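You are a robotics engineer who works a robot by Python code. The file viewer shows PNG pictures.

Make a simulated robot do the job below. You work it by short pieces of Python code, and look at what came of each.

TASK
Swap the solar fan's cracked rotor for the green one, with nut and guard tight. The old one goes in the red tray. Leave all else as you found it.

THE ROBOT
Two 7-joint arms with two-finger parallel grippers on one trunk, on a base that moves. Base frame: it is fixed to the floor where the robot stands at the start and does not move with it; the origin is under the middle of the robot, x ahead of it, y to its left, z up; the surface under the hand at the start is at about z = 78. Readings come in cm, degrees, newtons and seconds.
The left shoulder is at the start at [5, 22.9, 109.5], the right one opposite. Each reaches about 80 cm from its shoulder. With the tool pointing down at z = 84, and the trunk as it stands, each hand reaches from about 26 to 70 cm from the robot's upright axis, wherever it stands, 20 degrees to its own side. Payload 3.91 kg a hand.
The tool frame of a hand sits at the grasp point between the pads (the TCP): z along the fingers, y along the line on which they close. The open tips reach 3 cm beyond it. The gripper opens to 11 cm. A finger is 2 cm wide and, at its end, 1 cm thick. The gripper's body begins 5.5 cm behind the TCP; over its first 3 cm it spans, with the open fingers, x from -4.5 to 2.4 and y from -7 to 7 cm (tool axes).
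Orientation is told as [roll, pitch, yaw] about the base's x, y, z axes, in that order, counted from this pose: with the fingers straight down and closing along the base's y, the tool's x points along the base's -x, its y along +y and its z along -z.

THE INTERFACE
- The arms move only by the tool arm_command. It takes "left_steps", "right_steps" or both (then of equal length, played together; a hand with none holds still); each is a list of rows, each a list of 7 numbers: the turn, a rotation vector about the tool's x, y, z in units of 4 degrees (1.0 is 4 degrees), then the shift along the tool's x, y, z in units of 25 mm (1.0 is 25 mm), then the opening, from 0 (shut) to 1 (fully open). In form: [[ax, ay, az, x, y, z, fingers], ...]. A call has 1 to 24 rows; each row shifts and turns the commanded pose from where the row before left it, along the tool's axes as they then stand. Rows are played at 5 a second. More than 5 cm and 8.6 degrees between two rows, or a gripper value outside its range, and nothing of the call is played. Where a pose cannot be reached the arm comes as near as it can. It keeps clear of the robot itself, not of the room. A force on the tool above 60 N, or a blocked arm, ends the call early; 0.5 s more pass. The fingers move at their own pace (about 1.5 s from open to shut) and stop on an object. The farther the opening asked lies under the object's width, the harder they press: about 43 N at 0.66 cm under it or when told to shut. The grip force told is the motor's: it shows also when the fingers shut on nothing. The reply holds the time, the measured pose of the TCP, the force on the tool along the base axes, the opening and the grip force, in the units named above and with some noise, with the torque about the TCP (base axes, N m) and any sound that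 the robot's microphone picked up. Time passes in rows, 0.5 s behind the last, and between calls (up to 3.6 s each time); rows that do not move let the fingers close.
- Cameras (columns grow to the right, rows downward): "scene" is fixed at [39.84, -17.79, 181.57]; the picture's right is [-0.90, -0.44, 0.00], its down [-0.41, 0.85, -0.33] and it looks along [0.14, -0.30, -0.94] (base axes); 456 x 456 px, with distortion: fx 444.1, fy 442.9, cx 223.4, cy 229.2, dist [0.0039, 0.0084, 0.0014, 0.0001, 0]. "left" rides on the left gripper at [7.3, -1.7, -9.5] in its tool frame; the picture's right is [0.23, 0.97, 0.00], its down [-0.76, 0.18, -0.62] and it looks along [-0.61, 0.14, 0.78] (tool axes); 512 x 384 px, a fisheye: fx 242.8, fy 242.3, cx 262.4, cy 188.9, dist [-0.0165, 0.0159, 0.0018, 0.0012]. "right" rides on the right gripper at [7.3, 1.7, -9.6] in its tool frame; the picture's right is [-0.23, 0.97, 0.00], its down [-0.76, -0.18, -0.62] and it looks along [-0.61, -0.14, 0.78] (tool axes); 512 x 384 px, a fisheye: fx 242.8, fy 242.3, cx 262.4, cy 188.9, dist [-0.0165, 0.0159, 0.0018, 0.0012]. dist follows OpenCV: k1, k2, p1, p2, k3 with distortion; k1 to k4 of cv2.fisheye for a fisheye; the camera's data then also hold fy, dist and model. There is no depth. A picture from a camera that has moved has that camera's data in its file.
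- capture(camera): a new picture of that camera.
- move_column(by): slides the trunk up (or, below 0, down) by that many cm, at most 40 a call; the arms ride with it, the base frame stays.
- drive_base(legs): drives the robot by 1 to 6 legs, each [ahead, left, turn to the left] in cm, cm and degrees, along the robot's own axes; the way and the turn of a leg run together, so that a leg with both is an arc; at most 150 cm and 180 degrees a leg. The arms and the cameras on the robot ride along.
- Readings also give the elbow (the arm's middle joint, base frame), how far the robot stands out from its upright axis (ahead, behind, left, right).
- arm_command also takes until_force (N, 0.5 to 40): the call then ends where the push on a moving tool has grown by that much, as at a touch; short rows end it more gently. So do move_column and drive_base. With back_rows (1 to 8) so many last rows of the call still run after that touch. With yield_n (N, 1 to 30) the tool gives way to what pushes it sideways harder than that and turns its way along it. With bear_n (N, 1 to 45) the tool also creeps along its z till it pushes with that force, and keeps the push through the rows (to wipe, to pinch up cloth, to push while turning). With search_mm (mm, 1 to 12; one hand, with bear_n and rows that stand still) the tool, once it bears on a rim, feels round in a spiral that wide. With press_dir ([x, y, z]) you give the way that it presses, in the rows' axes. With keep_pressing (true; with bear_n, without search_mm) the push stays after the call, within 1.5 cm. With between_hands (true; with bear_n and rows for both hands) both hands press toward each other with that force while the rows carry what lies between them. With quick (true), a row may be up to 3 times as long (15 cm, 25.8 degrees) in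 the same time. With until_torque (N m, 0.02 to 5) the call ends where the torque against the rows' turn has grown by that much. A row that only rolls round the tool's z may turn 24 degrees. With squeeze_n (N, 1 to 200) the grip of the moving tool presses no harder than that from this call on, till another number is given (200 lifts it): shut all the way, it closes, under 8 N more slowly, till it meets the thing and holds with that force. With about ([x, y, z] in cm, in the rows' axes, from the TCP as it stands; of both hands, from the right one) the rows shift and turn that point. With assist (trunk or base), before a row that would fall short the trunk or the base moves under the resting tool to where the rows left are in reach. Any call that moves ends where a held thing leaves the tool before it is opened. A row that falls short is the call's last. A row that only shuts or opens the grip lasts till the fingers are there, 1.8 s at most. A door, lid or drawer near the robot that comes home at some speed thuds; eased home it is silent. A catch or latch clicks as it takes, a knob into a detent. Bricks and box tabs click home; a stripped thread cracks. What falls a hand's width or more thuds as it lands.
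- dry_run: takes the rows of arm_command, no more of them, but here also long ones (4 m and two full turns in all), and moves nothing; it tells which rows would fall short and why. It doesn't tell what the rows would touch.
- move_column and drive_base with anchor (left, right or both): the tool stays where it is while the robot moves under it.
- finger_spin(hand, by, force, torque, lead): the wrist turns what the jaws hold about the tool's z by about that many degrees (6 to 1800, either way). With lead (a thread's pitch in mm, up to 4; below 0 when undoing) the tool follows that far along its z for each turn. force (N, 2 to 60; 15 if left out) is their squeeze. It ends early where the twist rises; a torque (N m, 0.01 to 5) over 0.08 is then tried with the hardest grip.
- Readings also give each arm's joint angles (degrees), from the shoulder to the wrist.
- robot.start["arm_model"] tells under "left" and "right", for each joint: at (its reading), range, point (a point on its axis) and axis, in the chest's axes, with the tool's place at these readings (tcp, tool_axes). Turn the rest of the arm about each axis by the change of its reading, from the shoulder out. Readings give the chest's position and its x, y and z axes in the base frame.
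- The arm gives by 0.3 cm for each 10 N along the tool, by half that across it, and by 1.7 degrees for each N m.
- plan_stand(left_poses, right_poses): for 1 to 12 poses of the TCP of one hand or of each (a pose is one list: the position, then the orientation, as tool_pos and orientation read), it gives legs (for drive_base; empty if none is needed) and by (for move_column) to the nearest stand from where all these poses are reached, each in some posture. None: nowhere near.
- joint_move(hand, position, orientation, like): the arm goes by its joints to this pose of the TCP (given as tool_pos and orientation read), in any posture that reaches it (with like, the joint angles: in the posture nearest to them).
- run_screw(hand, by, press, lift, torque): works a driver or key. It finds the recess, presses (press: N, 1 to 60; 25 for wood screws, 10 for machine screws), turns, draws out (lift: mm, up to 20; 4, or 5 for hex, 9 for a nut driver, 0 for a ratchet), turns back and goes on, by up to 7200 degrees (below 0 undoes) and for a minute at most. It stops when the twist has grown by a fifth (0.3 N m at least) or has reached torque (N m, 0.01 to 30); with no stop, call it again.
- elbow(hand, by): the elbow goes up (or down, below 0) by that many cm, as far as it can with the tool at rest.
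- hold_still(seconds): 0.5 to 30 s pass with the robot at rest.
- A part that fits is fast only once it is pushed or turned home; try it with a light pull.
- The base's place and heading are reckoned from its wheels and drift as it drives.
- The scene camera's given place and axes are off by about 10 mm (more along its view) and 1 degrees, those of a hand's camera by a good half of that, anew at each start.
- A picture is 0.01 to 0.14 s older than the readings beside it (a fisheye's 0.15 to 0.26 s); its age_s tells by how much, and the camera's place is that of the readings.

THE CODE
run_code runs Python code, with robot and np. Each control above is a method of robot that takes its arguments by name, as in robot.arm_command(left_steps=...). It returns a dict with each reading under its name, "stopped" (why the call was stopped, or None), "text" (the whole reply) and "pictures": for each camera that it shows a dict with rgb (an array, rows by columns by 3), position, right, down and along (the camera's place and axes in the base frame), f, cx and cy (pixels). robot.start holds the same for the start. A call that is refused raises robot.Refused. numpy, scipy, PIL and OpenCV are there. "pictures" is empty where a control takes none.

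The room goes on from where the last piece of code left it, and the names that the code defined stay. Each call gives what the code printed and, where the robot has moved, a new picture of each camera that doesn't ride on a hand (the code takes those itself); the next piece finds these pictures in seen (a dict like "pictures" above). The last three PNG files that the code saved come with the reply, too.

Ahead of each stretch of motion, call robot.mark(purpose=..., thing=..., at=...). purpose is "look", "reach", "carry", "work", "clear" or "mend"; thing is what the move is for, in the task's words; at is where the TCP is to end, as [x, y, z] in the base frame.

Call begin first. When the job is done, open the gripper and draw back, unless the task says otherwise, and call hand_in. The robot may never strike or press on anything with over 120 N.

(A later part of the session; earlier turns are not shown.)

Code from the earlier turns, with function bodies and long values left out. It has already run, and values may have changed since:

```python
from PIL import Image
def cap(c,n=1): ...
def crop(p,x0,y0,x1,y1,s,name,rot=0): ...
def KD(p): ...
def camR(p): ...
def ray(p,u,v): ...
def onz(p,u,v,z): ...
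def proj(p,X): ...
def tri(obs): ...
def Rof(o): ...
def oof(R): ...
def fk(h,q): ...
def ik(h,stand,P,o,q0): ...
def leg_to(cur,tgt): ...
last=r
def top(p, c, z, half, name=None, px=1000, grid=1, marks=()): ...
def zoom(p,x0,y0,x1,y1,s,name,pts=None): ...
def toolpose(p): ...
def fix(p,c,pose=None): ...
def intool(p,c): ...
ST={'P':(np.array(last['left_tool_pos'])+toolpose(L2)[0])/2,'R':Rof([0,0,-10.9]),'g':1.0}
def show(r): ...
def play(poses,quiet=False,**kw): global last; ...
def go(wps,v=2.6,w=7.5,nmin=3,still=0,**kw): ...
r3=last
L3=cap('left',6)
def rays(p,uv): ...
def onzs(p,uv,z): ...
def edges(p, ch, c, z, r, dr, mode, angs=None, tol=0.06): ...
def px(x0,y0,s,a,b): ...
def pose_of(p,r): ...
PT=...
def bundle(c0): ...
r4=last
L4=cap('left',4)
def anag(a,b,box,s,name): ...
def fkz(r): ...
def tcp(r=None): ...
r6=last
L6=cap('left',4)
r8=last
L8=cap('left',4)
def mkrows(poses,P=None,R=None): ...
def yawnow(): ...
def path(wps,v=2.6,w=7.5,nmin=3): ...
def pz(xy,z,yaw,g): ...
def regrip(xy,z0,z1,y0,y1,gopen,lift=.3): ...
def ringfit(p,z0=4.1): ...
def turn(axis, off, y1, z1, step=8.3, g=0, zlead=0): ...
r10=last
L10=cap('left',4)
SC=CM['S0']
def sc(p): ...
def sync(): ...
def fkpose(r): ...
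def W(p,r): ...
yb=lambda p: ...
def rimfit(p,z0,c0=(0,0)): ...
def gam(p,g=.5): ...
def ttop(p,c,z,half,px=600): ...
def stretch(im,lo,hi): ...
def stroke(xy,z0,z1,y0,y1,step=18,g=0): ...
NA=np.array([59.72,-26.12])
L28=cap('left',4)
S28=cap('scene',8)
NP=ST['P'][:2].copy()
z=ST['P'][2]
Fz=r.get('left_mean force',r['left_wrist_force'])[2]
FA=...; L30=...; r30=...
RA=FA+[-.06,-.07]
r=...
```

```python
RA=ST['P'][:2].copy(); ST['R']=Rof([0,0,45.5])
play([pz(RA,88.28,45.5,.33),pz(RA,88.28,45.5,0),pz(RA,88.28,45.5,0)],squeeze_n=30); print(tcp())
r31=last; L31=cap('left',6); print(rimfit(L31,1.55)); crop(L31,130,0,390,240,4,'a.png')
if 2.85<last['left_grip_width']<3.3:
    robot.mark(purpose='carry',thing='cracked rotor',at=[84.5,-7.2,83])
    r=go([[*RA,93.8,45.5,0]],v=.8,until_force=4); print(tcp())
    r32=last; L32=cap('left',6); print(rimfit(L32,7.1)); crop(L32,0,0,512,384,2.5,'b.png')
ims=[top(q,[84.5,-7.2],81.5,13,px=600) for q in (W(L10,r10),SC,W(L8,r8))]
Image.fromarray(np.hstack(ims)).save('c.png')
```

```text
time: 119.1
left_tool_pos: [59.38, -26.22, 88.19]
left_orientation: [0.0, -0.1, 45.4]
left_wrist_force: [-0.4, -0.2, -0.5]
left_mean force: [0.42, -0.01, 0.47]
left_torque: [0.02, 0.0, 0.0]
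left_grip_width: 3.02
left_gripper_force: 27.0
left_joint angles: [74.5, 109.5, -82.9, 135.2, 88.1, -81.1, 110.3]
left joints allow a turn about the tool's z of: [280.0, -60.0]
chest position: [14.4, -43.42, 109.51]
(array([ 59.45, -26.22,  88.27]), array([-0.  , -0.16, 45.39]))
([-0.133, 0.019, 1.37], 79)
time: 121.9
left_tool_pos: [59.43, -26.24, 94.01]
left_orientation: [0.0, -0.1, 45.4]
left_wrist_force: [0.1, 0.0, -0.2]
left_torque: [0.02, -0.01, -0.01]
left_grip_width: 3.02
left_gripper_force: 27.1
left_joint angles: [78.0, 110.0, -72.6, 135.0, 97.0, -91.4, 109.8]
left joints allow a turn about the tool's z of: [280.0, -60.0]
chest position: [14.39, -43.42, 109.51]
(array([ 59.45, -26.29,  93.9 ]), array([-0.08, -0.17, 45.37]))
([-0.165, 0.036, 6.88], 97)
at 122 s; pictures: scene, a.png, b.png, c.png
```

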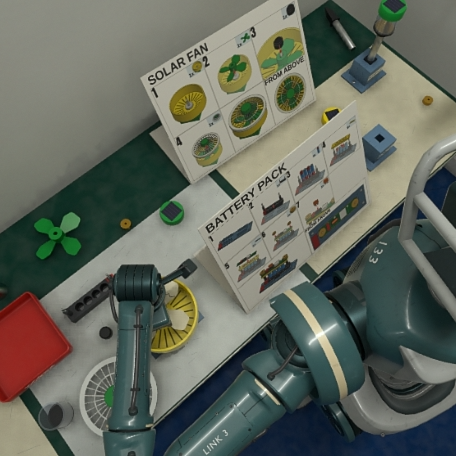

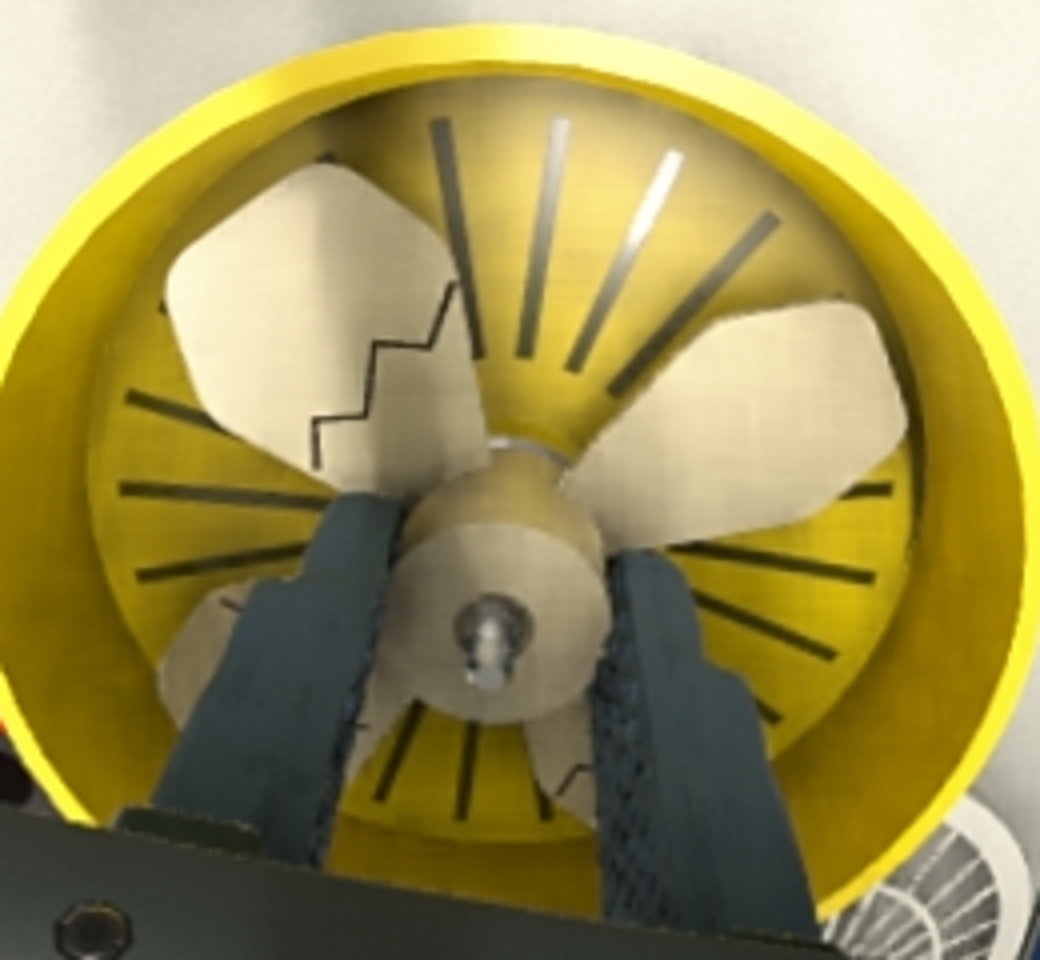

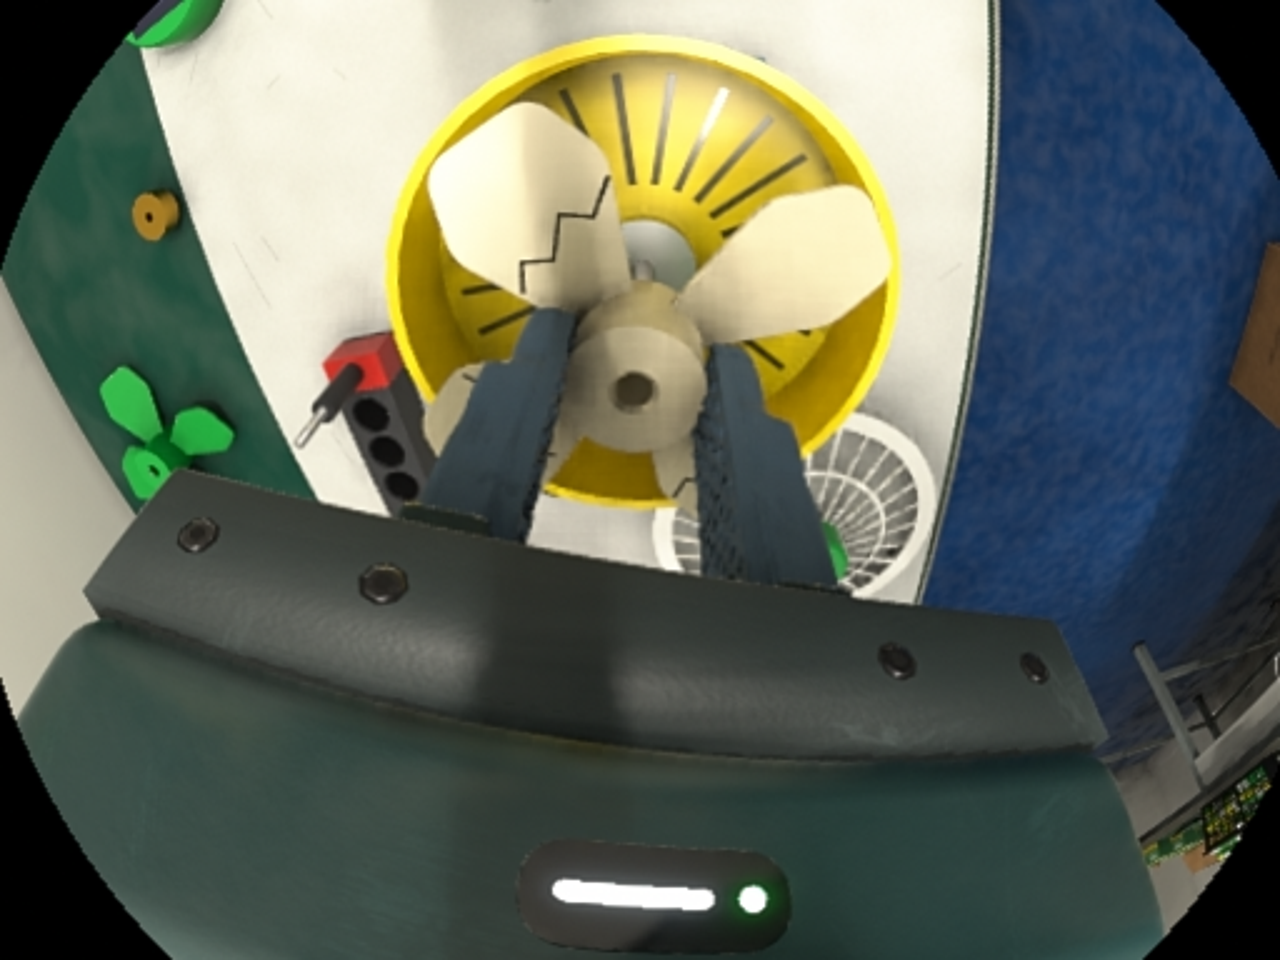

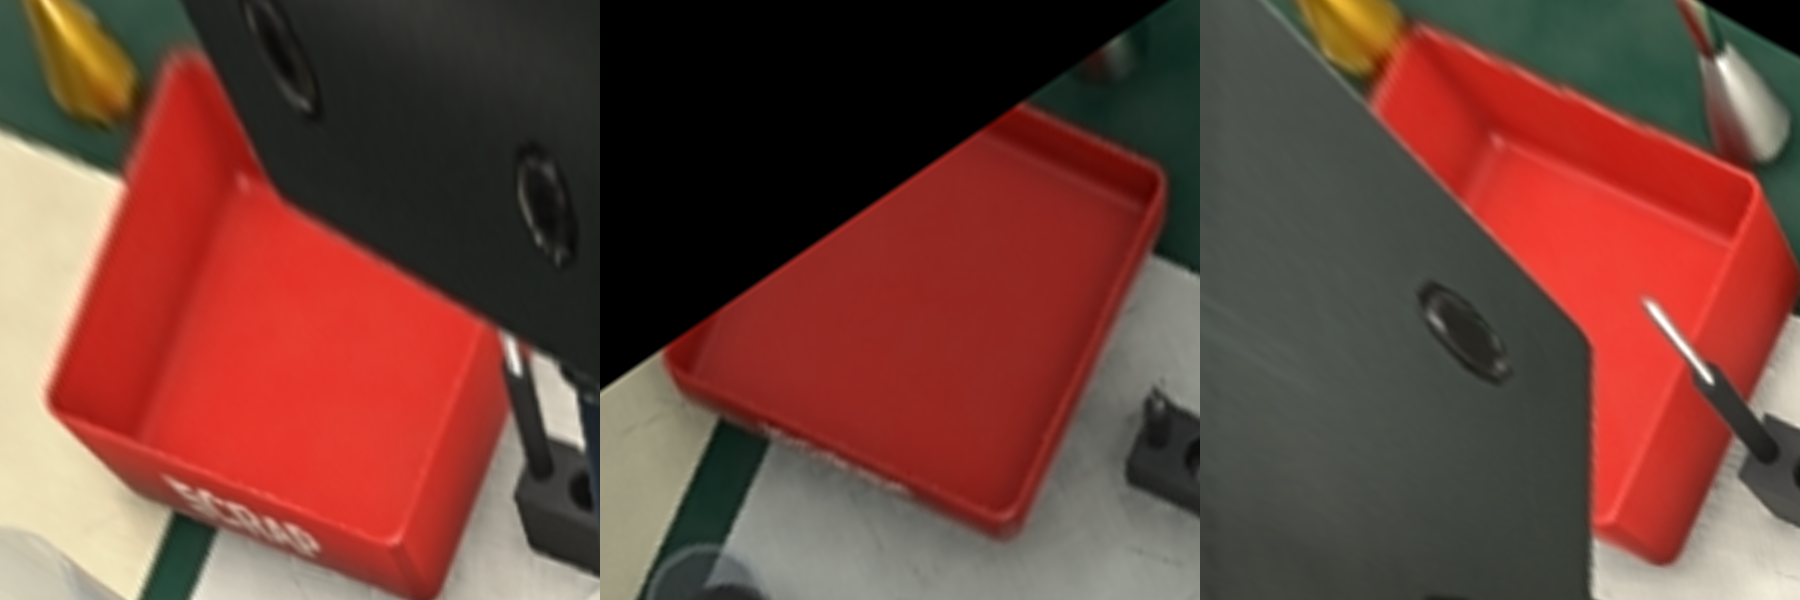

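```python
TP=np.array([84.9,-7.3])
ps=path([[66,-21,95,49,0],[81,-9.8,94.3,58,0],[*TP,91,60,0],[*TP,84.6,60,0]],v=2.8)
print(robot.dry_run(left_steps=mkrows(ps))['text'])
play(ps,quiet=True); print(tcp(),last['stopped'],last['left_wrist_force'])
r=go([[*TP,81.8,60,0]],v=.25,until_force=2); print(tcp())
r33=last; L33=cap('left',4); crop(L33,0,0,512,384,2.5,'a.png')
S33=cap('scene',8); crop(S33,105,260,215,370,8,'b.png')
```

```text
every row is in reach
(array([84.95, -7.35, 84.61]), array([ 0.01,  0.05, 59.64])) None [0.3, -0.2, -0.4]
time: 128.1
left_tool_pos: [85.14, -7.43, 82.77]
left_orientation: [-0.2, 0.1, 59.4]
left_wrist_force: [-0.1, 0.0, 0.3]
left_torque: [-0.03, -0.02, 0.0]
left_grip_width: 3.02
left_gripper_force: 27.5
left_joint angles: [61.1, 84.1, -73.8, 49.6, 96.2, -78.5, 62.8]
left joints allow a turn about the tool's z of: [230.0, -100.0]
chest position: [14.39, -43.42, 109.55]
stopped in row 10 (left hand): the force on the tool changed by as much as was asked; the commanded pose now lies on the row's line, as far along as the tool got
(array([85.05, -7.44, 82.8 ]), array([-0.16,  0.1 , 59.63]))
at 128 s; pictures: scene, a.png, b.png
```

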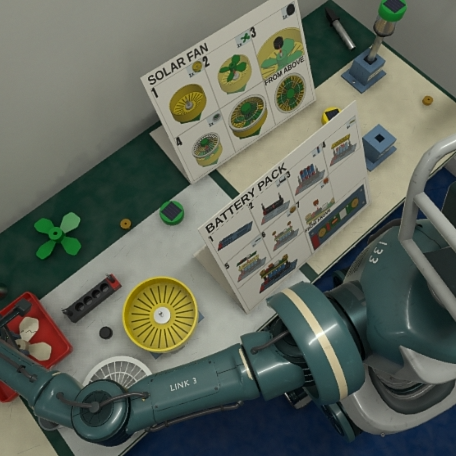

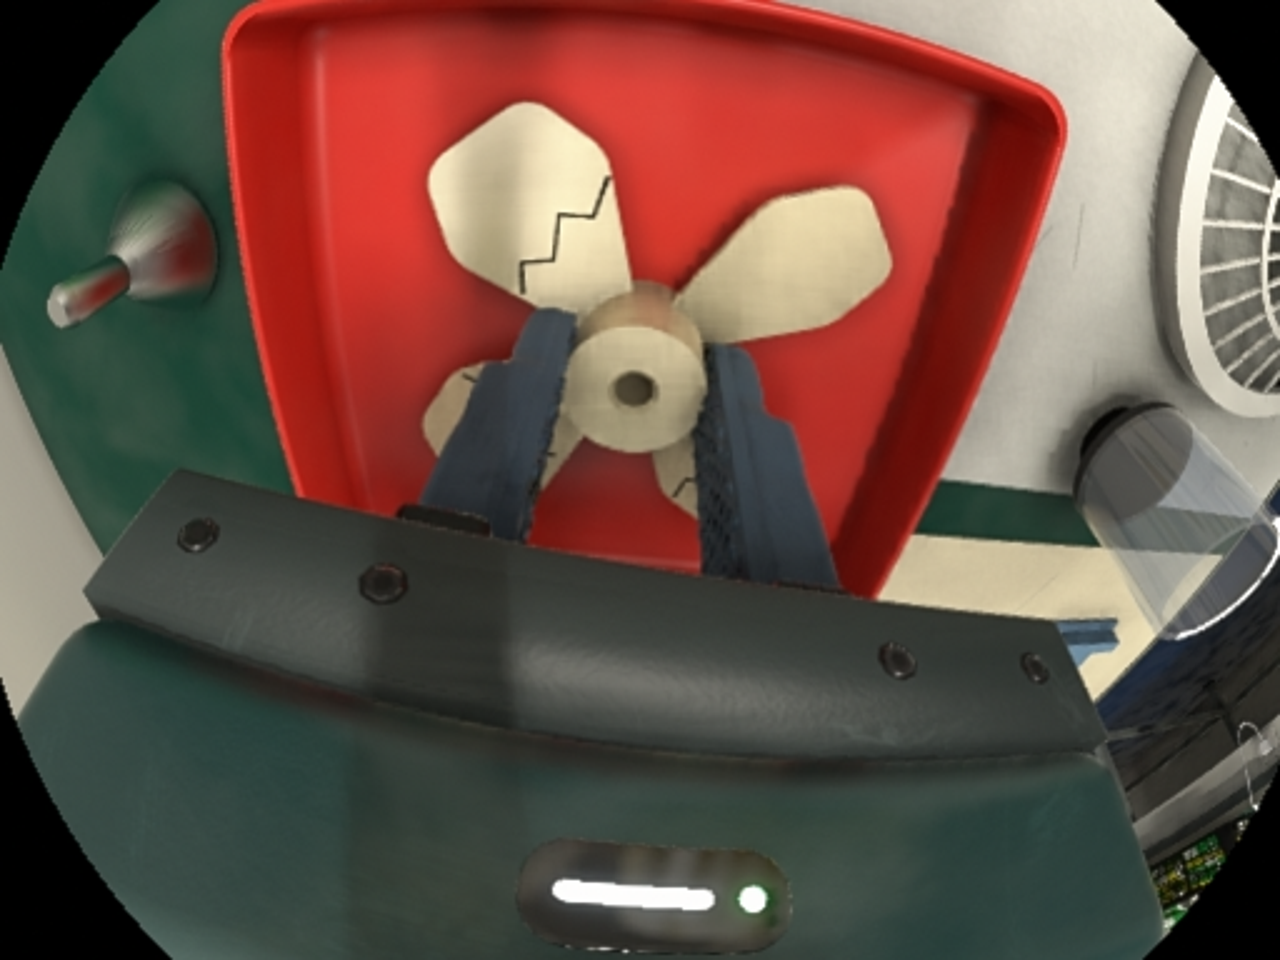

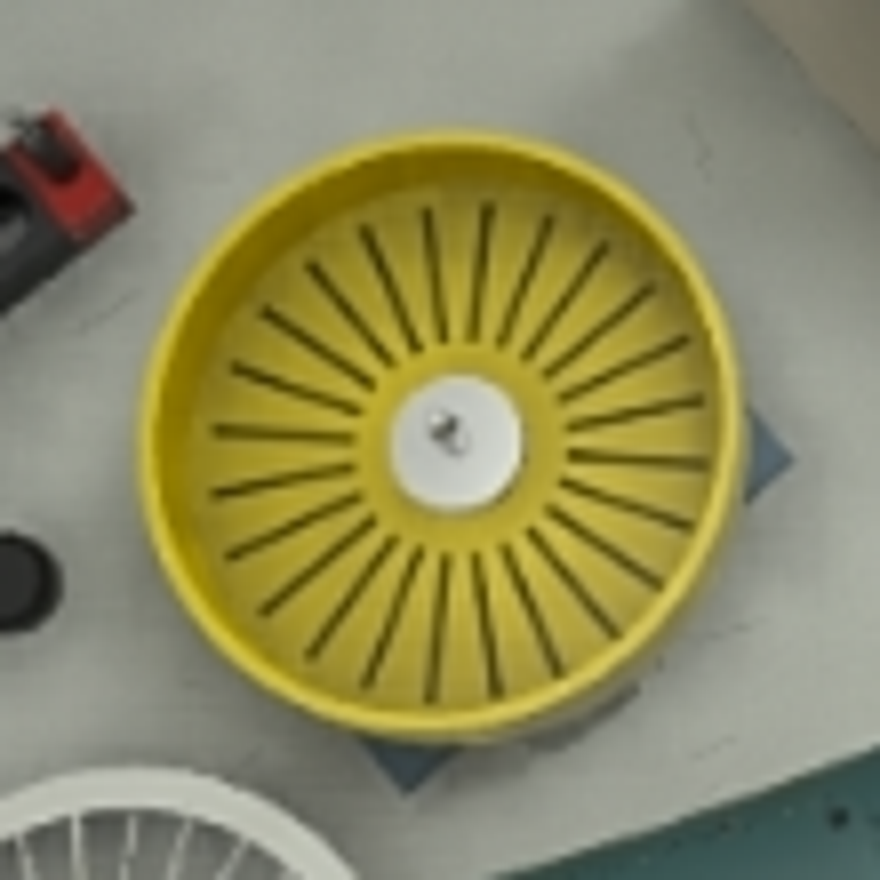

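```python
ob=[(W(L3,r3),*PT['rotor']['L3']),(SC,*PT['rotor']['S0']),(W(L4,r4),*px(0,0,2.5,1193,462)),(W(L6,r6),*px(0,0,2.5,1085,577)),(W(L30,r30),*px(0,0,2.5,128,496)),(W(L32,r32),*px(0,0,2.5,154,471))]
X,e=tri(ob); print(X,e)
GR=X[:2].copy(); xy=ST['P'][:2].copy()
robot.mark(purpose='clear',thing='cracked rotor',at=[*xy,88])
play([(ST['P'],ST['R'],.42)],quiet=True)
robot.mark(purpose='reach',thing='green rotor',at=[*GR,82.6])
ps=path([[*xy,86.5,59,.45],[86.5,-12,90.3,55,.48],[90.3,-28,89.5,43,.48],[*GR,86,40,.48]],v=2.8)
t=robot.dry_run(left_steps=mkrows(ps+[pz(GR,82.5,40,.48)]))['text']; print(t)
if t.startswith('every'):
    play(ps); print(tcp())
    r34=last; L34=cap('left',6); crop(L34,0,0,512,384,2.5,'a.png')
    Image.fromarray(ttop(L34,[0,0],5.4,2.5,900)).save('b.png')
    Image.fromarray(ttop(L33,[0,0],1.95,2.5,900)).save('c.png')
```

```text
[ 92.34 -32.99  80.5 ] [0.26, 0.34, 0.26, 0.86, 0.16, 0.18]
every row is in reach
time: 131.8
left_tool_pos: [92.43, -33.08, 86.07]
left_orientation: [0.2, 0.0, 40.3]
left_wrist_force: [0.6, -0.7, 0.1]
left_torque: [-0.01, 0.01, 0.0]
left_grip_width: 5.2
left_gripper_force: 0.1
left_joint angles: [78.7, 47.7, -68.5, 28.5, 74.9, -89.7, 58.4]
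left joints allow a turn about the tool's z of: [230.0, -110.0]
chest position: [14.4, -43.43, 109.54]
(array([ 92.38, -32.98,  86.07]), array([ 0.17,  0.1 , 40.24]))
at 132 s; pictures: scene, a.png, b.png, c.png
```

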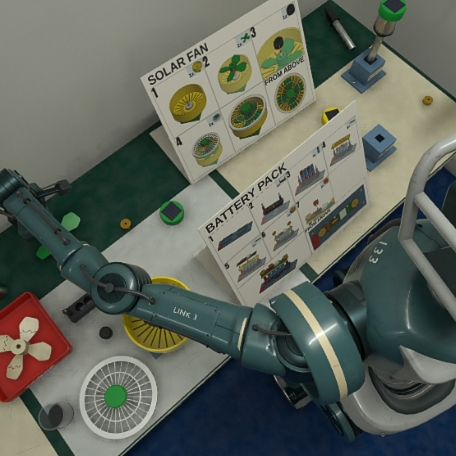

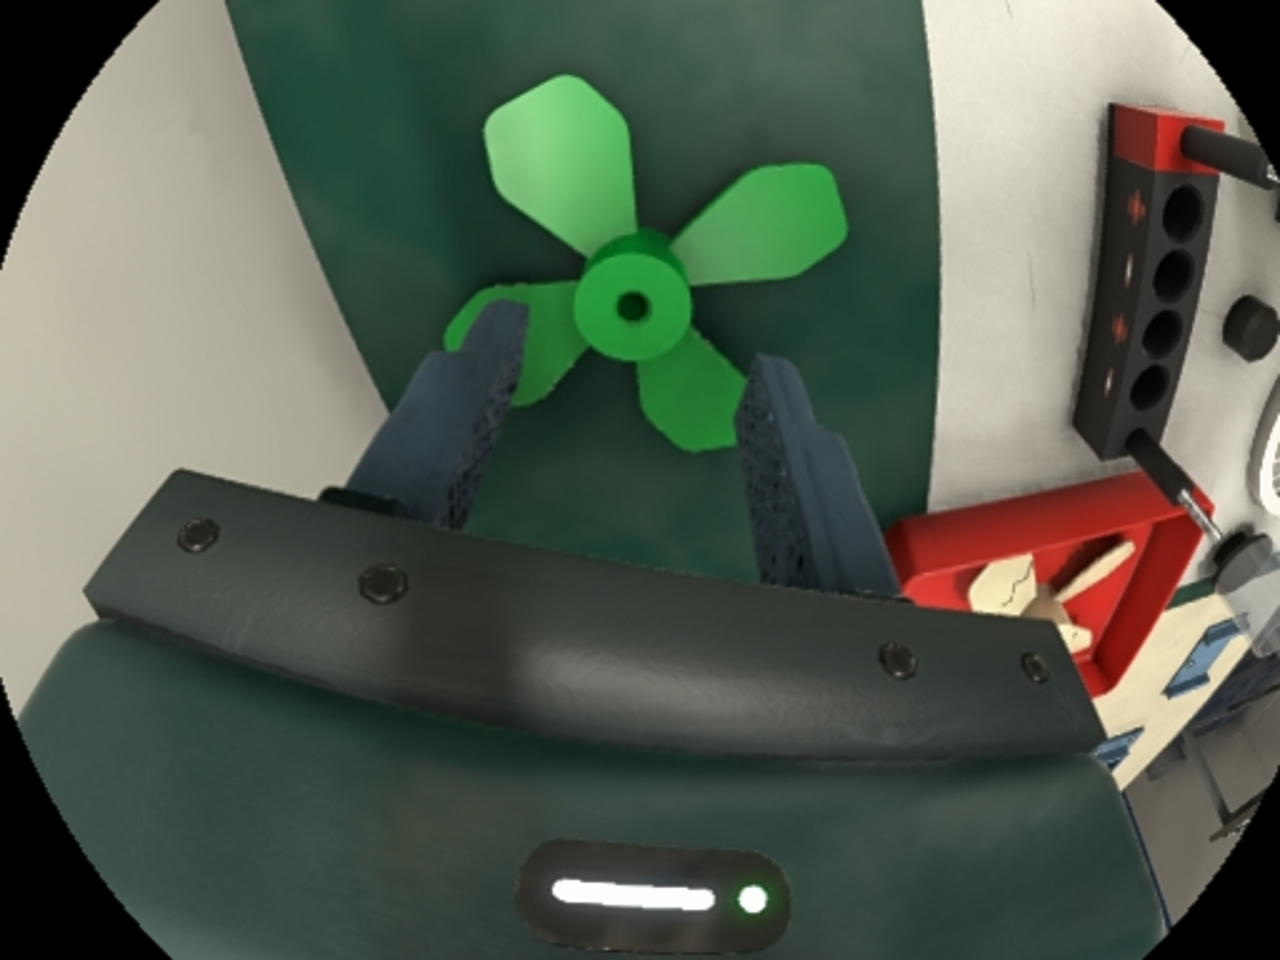

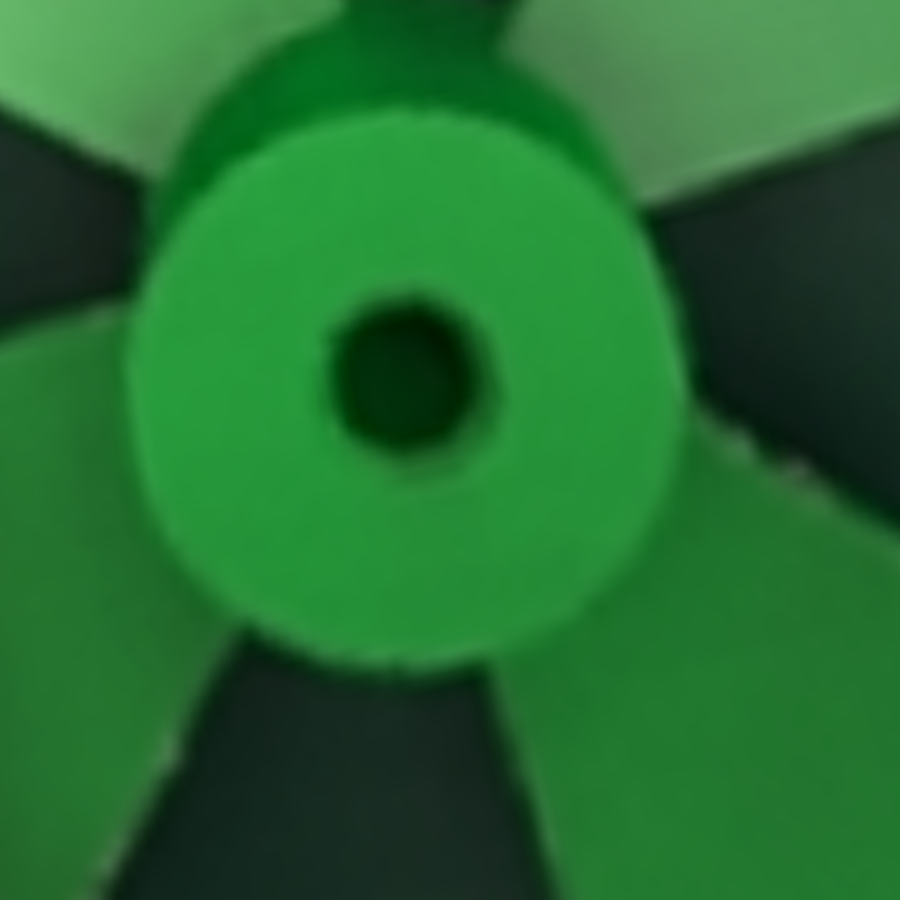

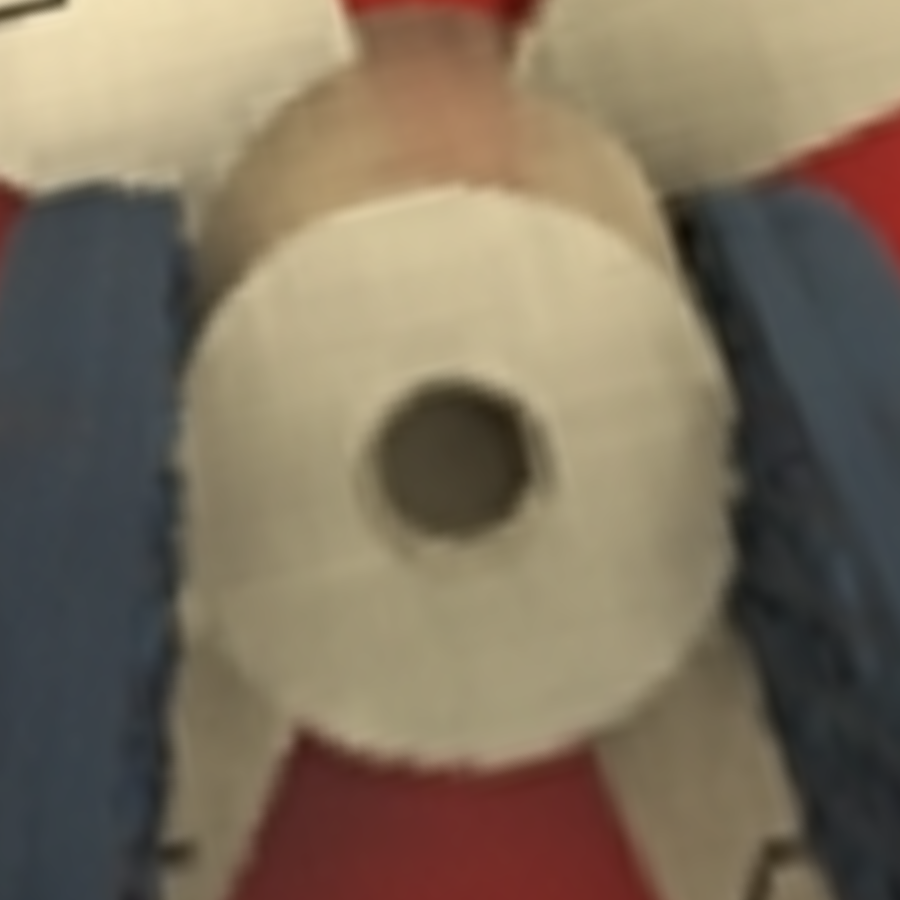

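```python
GR=(ST['P']+ST['R']@np.array([.25,-.25,0]))[:2]
r=go([[*GR,84,40,.42],[*GR,82.5,40,.38]],v=1.0,until_force=4,quiet=True); print(tcp(),r['stopped'])
if not r['stopped']:
    play([pz(GR,82.5,40,0)]*2,squeeze_n=30); print(tcp())
r35=last; L35=cap('left',6); crop(L35,130,0,390,240,4,'a.png')
Image.fromarray(np.hstack([ttop(L35,[0,0],1.95,2.5,900),ttop(L33,[0,0],1.95,2.5,900)])).save('b.png')
```

```text
(array([ 92.35, -33.25,  82.59]), array([ 0.2 ,  0.05, 40.2 ])) None
time: 134.9
left_tool_pos: [92.33, -33.32, 82.53]
left_orientation: [0.2, -0.1, 40.3]
left_wrist_force: [-1.0, -1.2, 0.0]
left_mean force: [-0.12, -0.07, -0.09]
left_torque: [-0.01, -0.01, 0.02]
left_grip_width: 3.03
left_gripper_force: 26.7
left_joint angles: [75.4, 45.4, -67.6, 24.7, 74.9, -85.8, 56.9]
left joints allow a turn about the tool's z of: [230.0, -110.0]
chest position: [14.39, -43.42, 109.54]
(array([ 92.37, -33.19,  82.62]), array([ 0.18,  0.01, 40.3 ]))
at 135 s; pictures: scene, a.png, b.png
```

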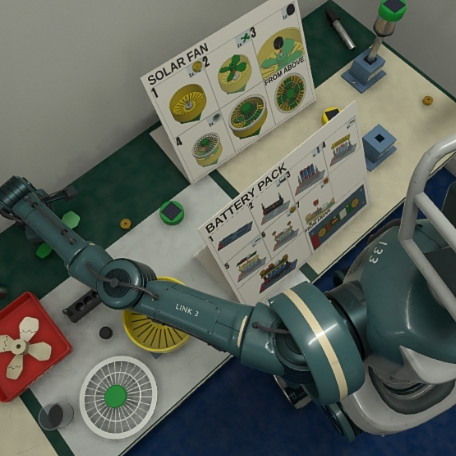

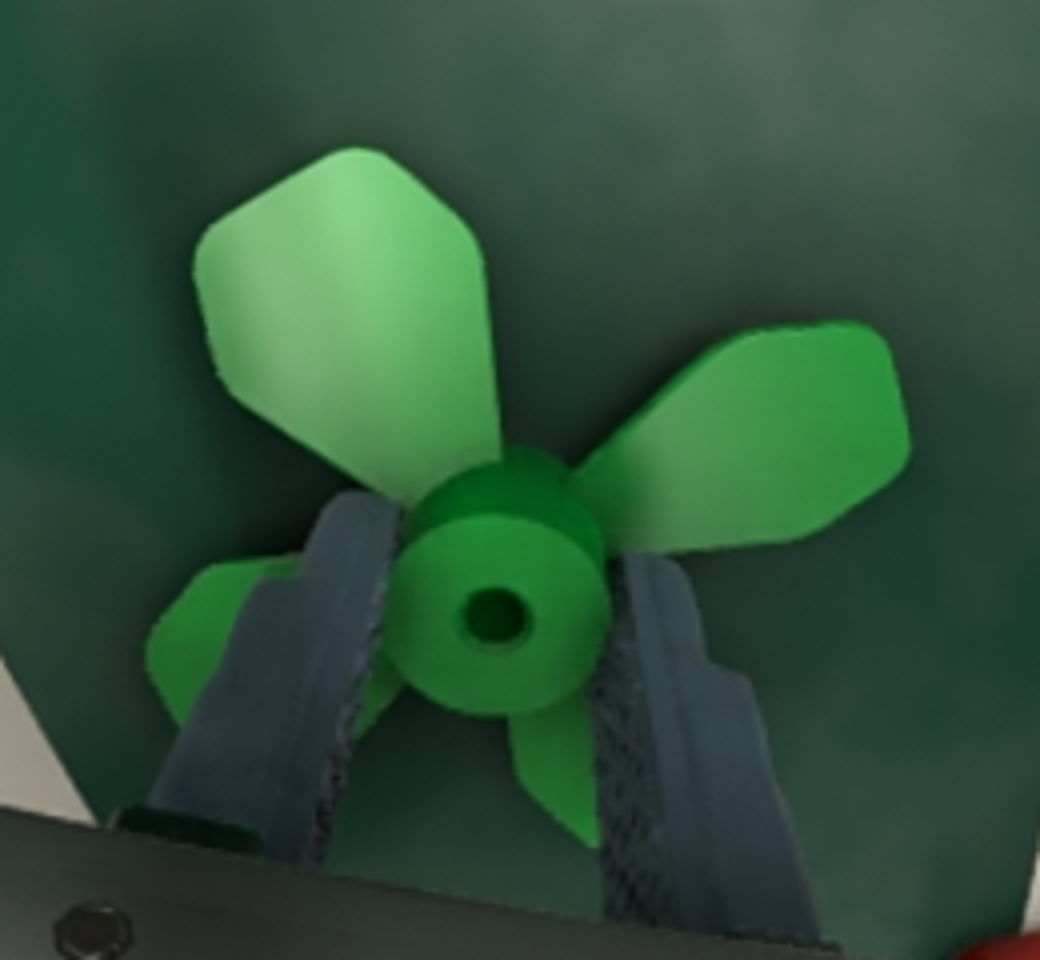

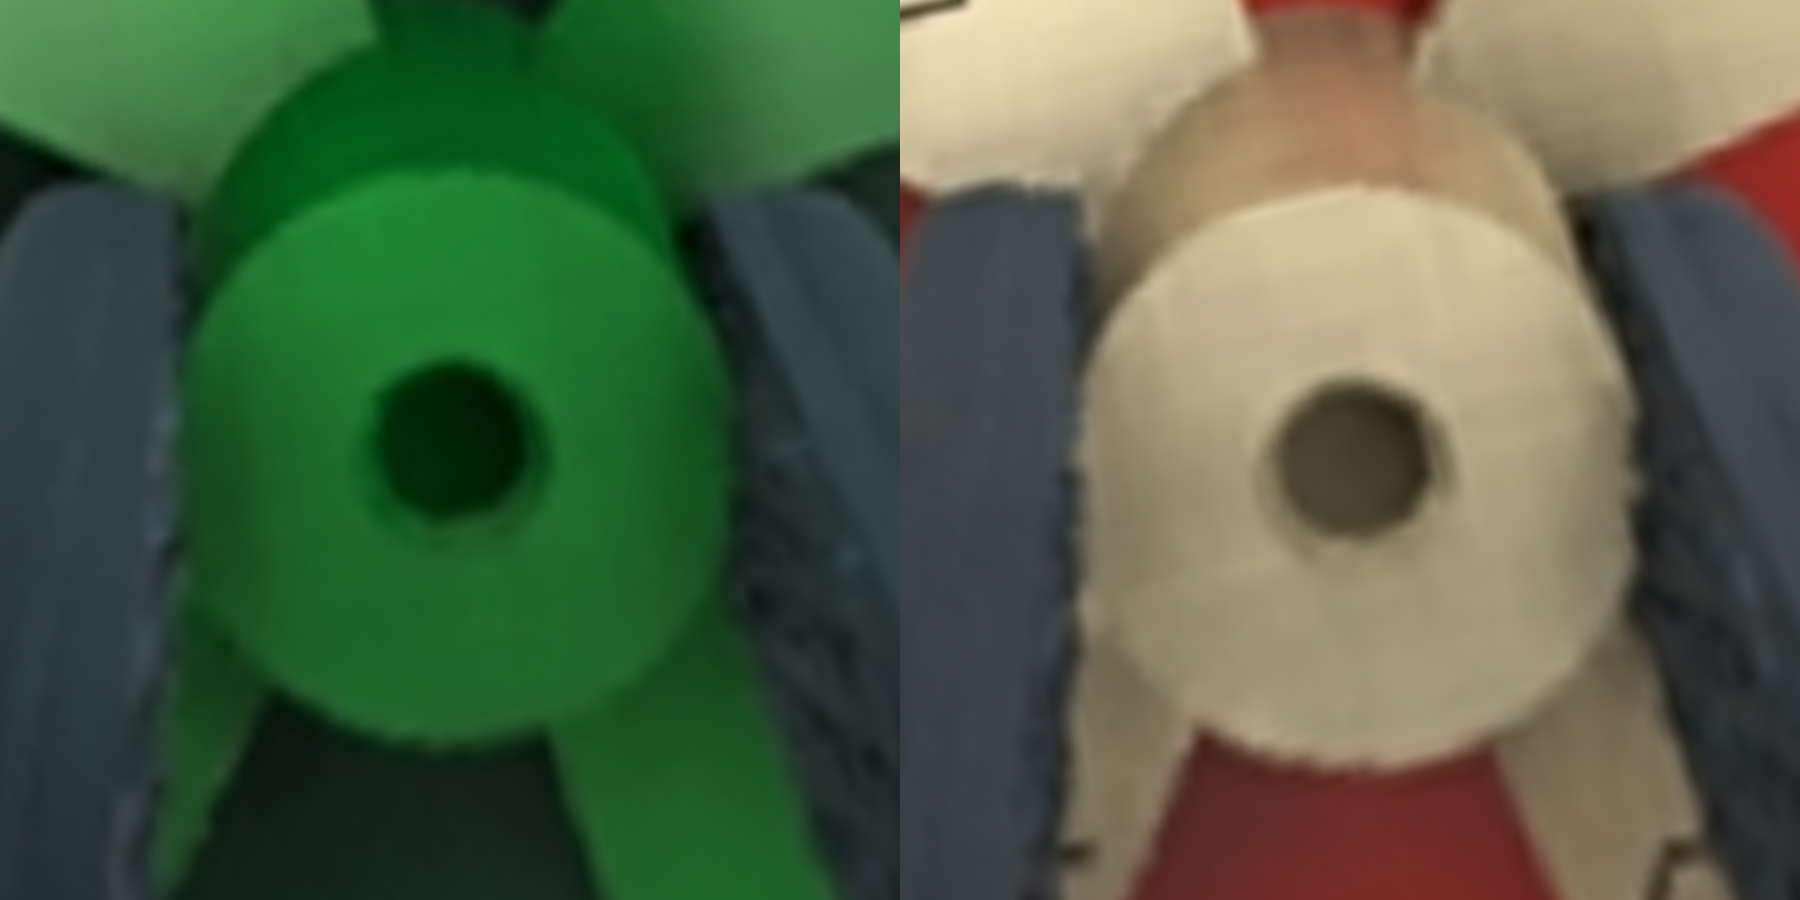

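```python
RA=np.array([59.47,-26.22])
robot.mark(purpose='carry',thing='green rotor',at=[*RA,88.4])
ps=path([[GR[0]-.2,GR[1],86,40,0],[88,-32.3,93,41,0],[80,-30.6,95,42,0],[64,-27.2,95,45,0],[*RA,93.4,45.5,0]],v=2.8)
print(robot.dry_run(left_steps=mkrows(ps))['text'])
play(ps); print(tcp())
r36=last; L36=cap('left',6); crop(L36,130,0,390,240,4,'a.png'); print(rimfit(L36,6.5))
Image.fromarray(np.hstack([ttop(L36,[0,0],1.95,3,900),ttop(L32,[0,0],1.95,3,900)])).save('b.png')
```

```text
every row is in reach
time: 138.7
left_tool_pos: [59.34, -26.18, 93.59]
left_orientation: [-0.1, 0.0, 45.5]
left_wrist_force: [-0.1, -0.8, 0.0]
left_torque: [0.03, -0.03, 0.01]
left_grip_width: 3.03
left_gripper_force: 26.7
left_joint angles: [74.3, 110.9, -71.0, 135.2, 96.8, -88.8, 109.4]
left joints allow a turn about the tool's z of: [280.0, -60.0]
chest position: [14.32, -43.47, 109.7]
(array([ 59.42, -26.19,  93.4 ]), array([-0.3 , -0.03, 45.51]))
([0.024, 0.276, 6.809], 84)
at 139 s; pictures: scene, a.png, b.png
```

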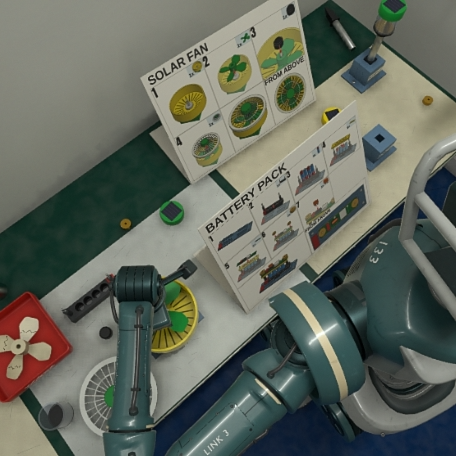

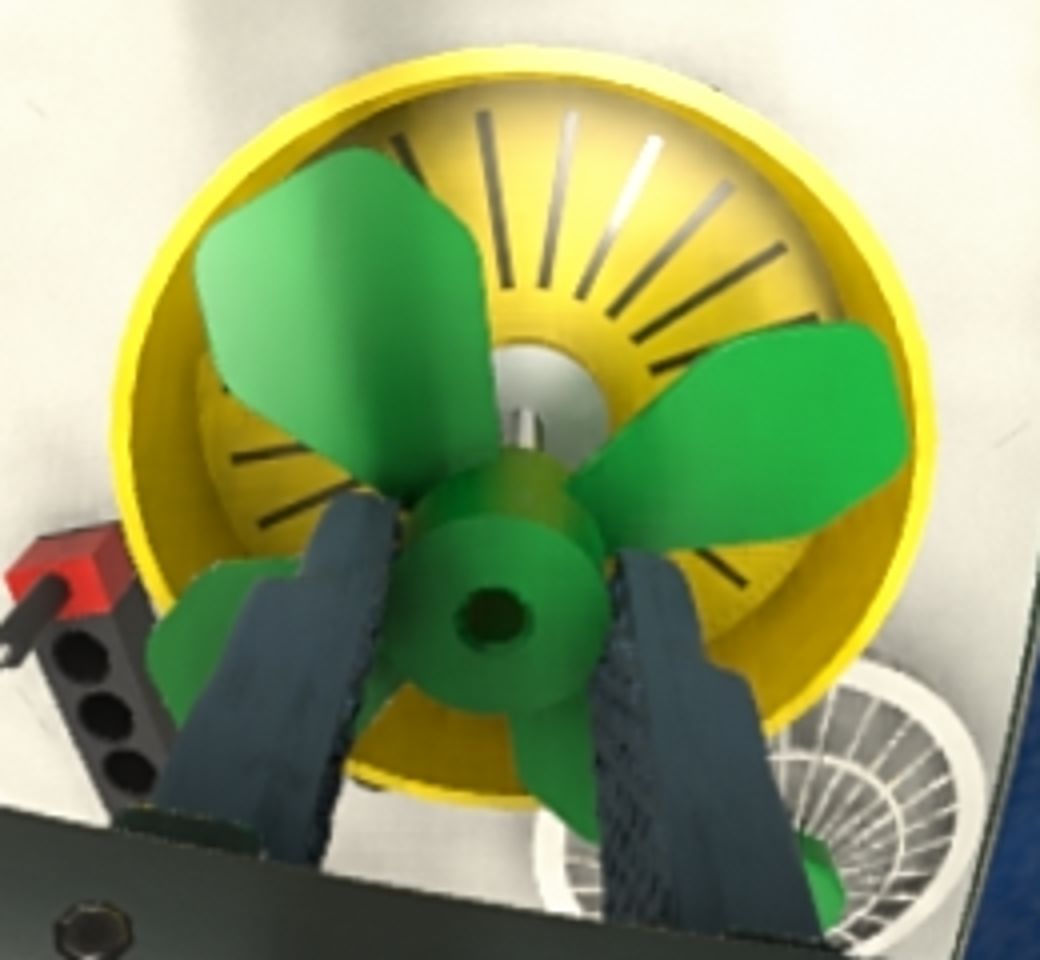

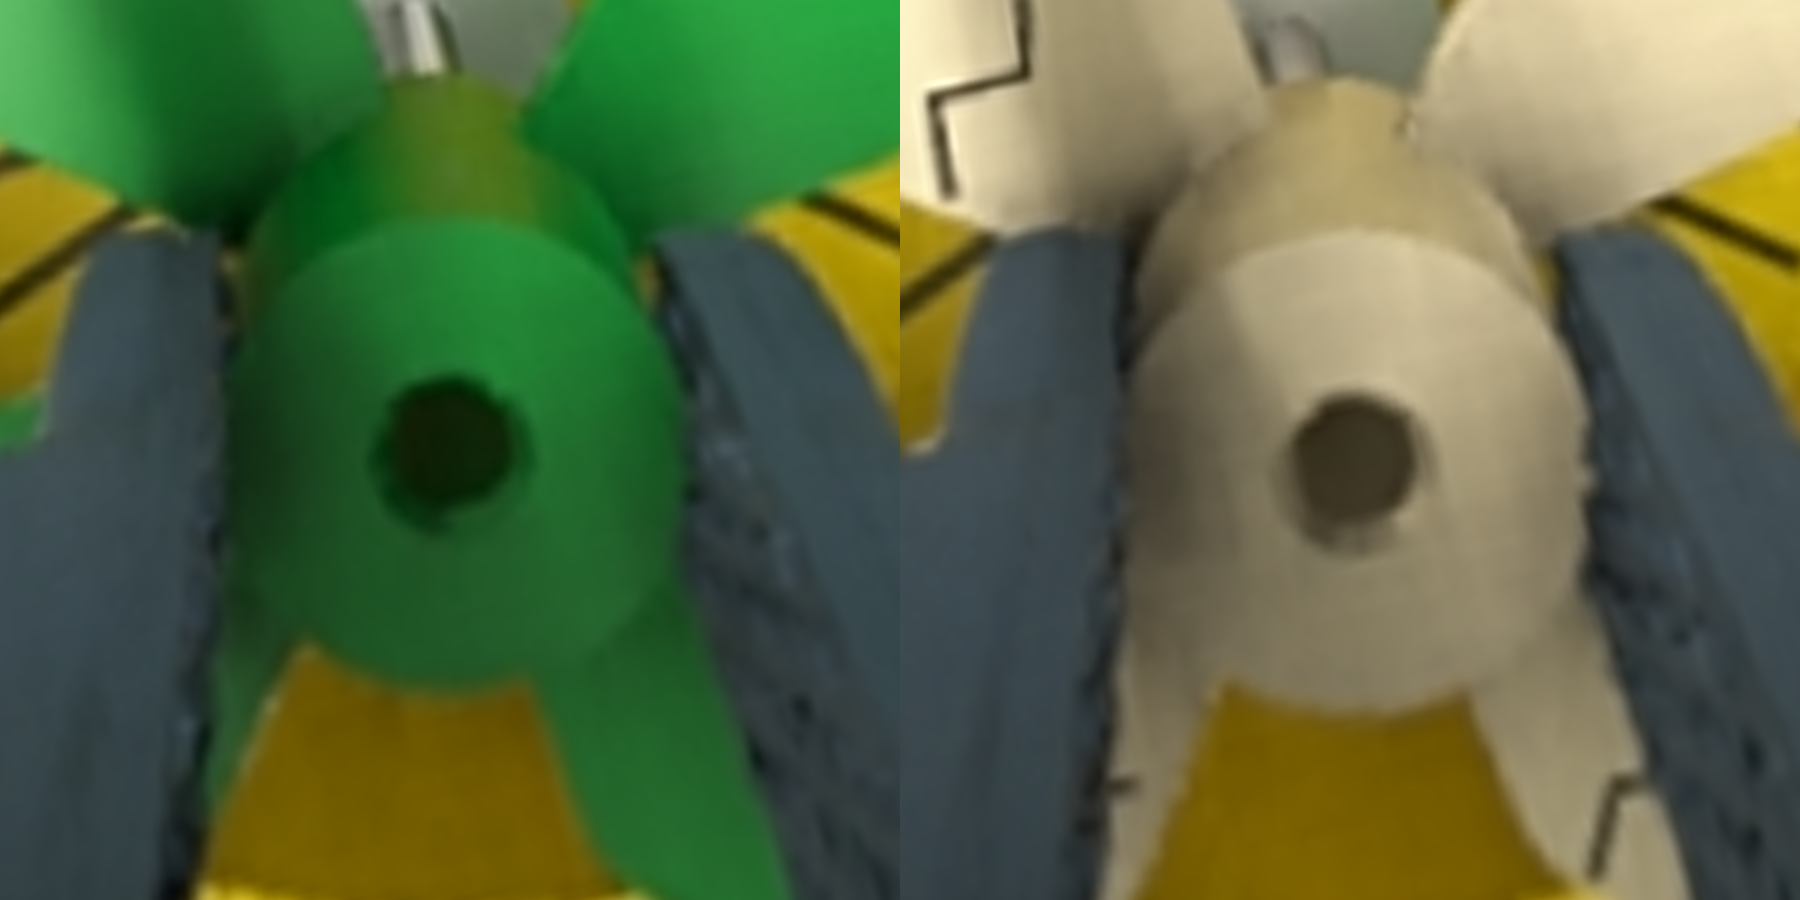

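```python
RB=(ST['P']+ST['R']@np.array([.06,.17,0]))[:2]; print(RB)
r=go([[*RB,92.9,45.5,0],[*RB,91,45.5,0],[*((RA+RB)/2),87.7,45.5,0]],v=.35,until_force=4); print(tcp())
r37=last; L37=cap('left',6); crop(L37,130,0,390,240,4,'a.png'); print(rimfit(L37,tcp()[0][2]-86.75))
Image.fromarray(np.hstack([ttop(L37,[0,0],1.95,3,900),ttop(L31,[0,0],1.95,3,900)])).save('b.png')
```

```text
[ 59.31 -26.14]
time: 141.2
left_tool_pos: [59.28, -26.18, 90.92]
left_orientation: [-0.1, 0.0, 45.5]
left_wrist_force: [-0.1, 0.8, -1.2]
left_torque: [0.02, -0.01, -0.01]
left_grip_width: 3.03
left_gripper_force: 26.1
left_joint angles: [71.6, 110.8, -74.8, 135.5, 93.0, -83.7, 109.7]
left joints allow a turn about the tool's z of: [280.0, -60.0]
chest position: [14.32, -43.46, 109.7]
stopped in row 10 (left hand): the force on the tool changed by as much as was asked; the commanded pose now lies on the row's line, as far along as the tool got
(array([ 59.4 , -26.22,  90.85]), array([-0.26,  0.05, 45.57]))
([-0.132, 0.016, 4.053], 95)
at 141 s; pictures: scene, a.png, b.png
```

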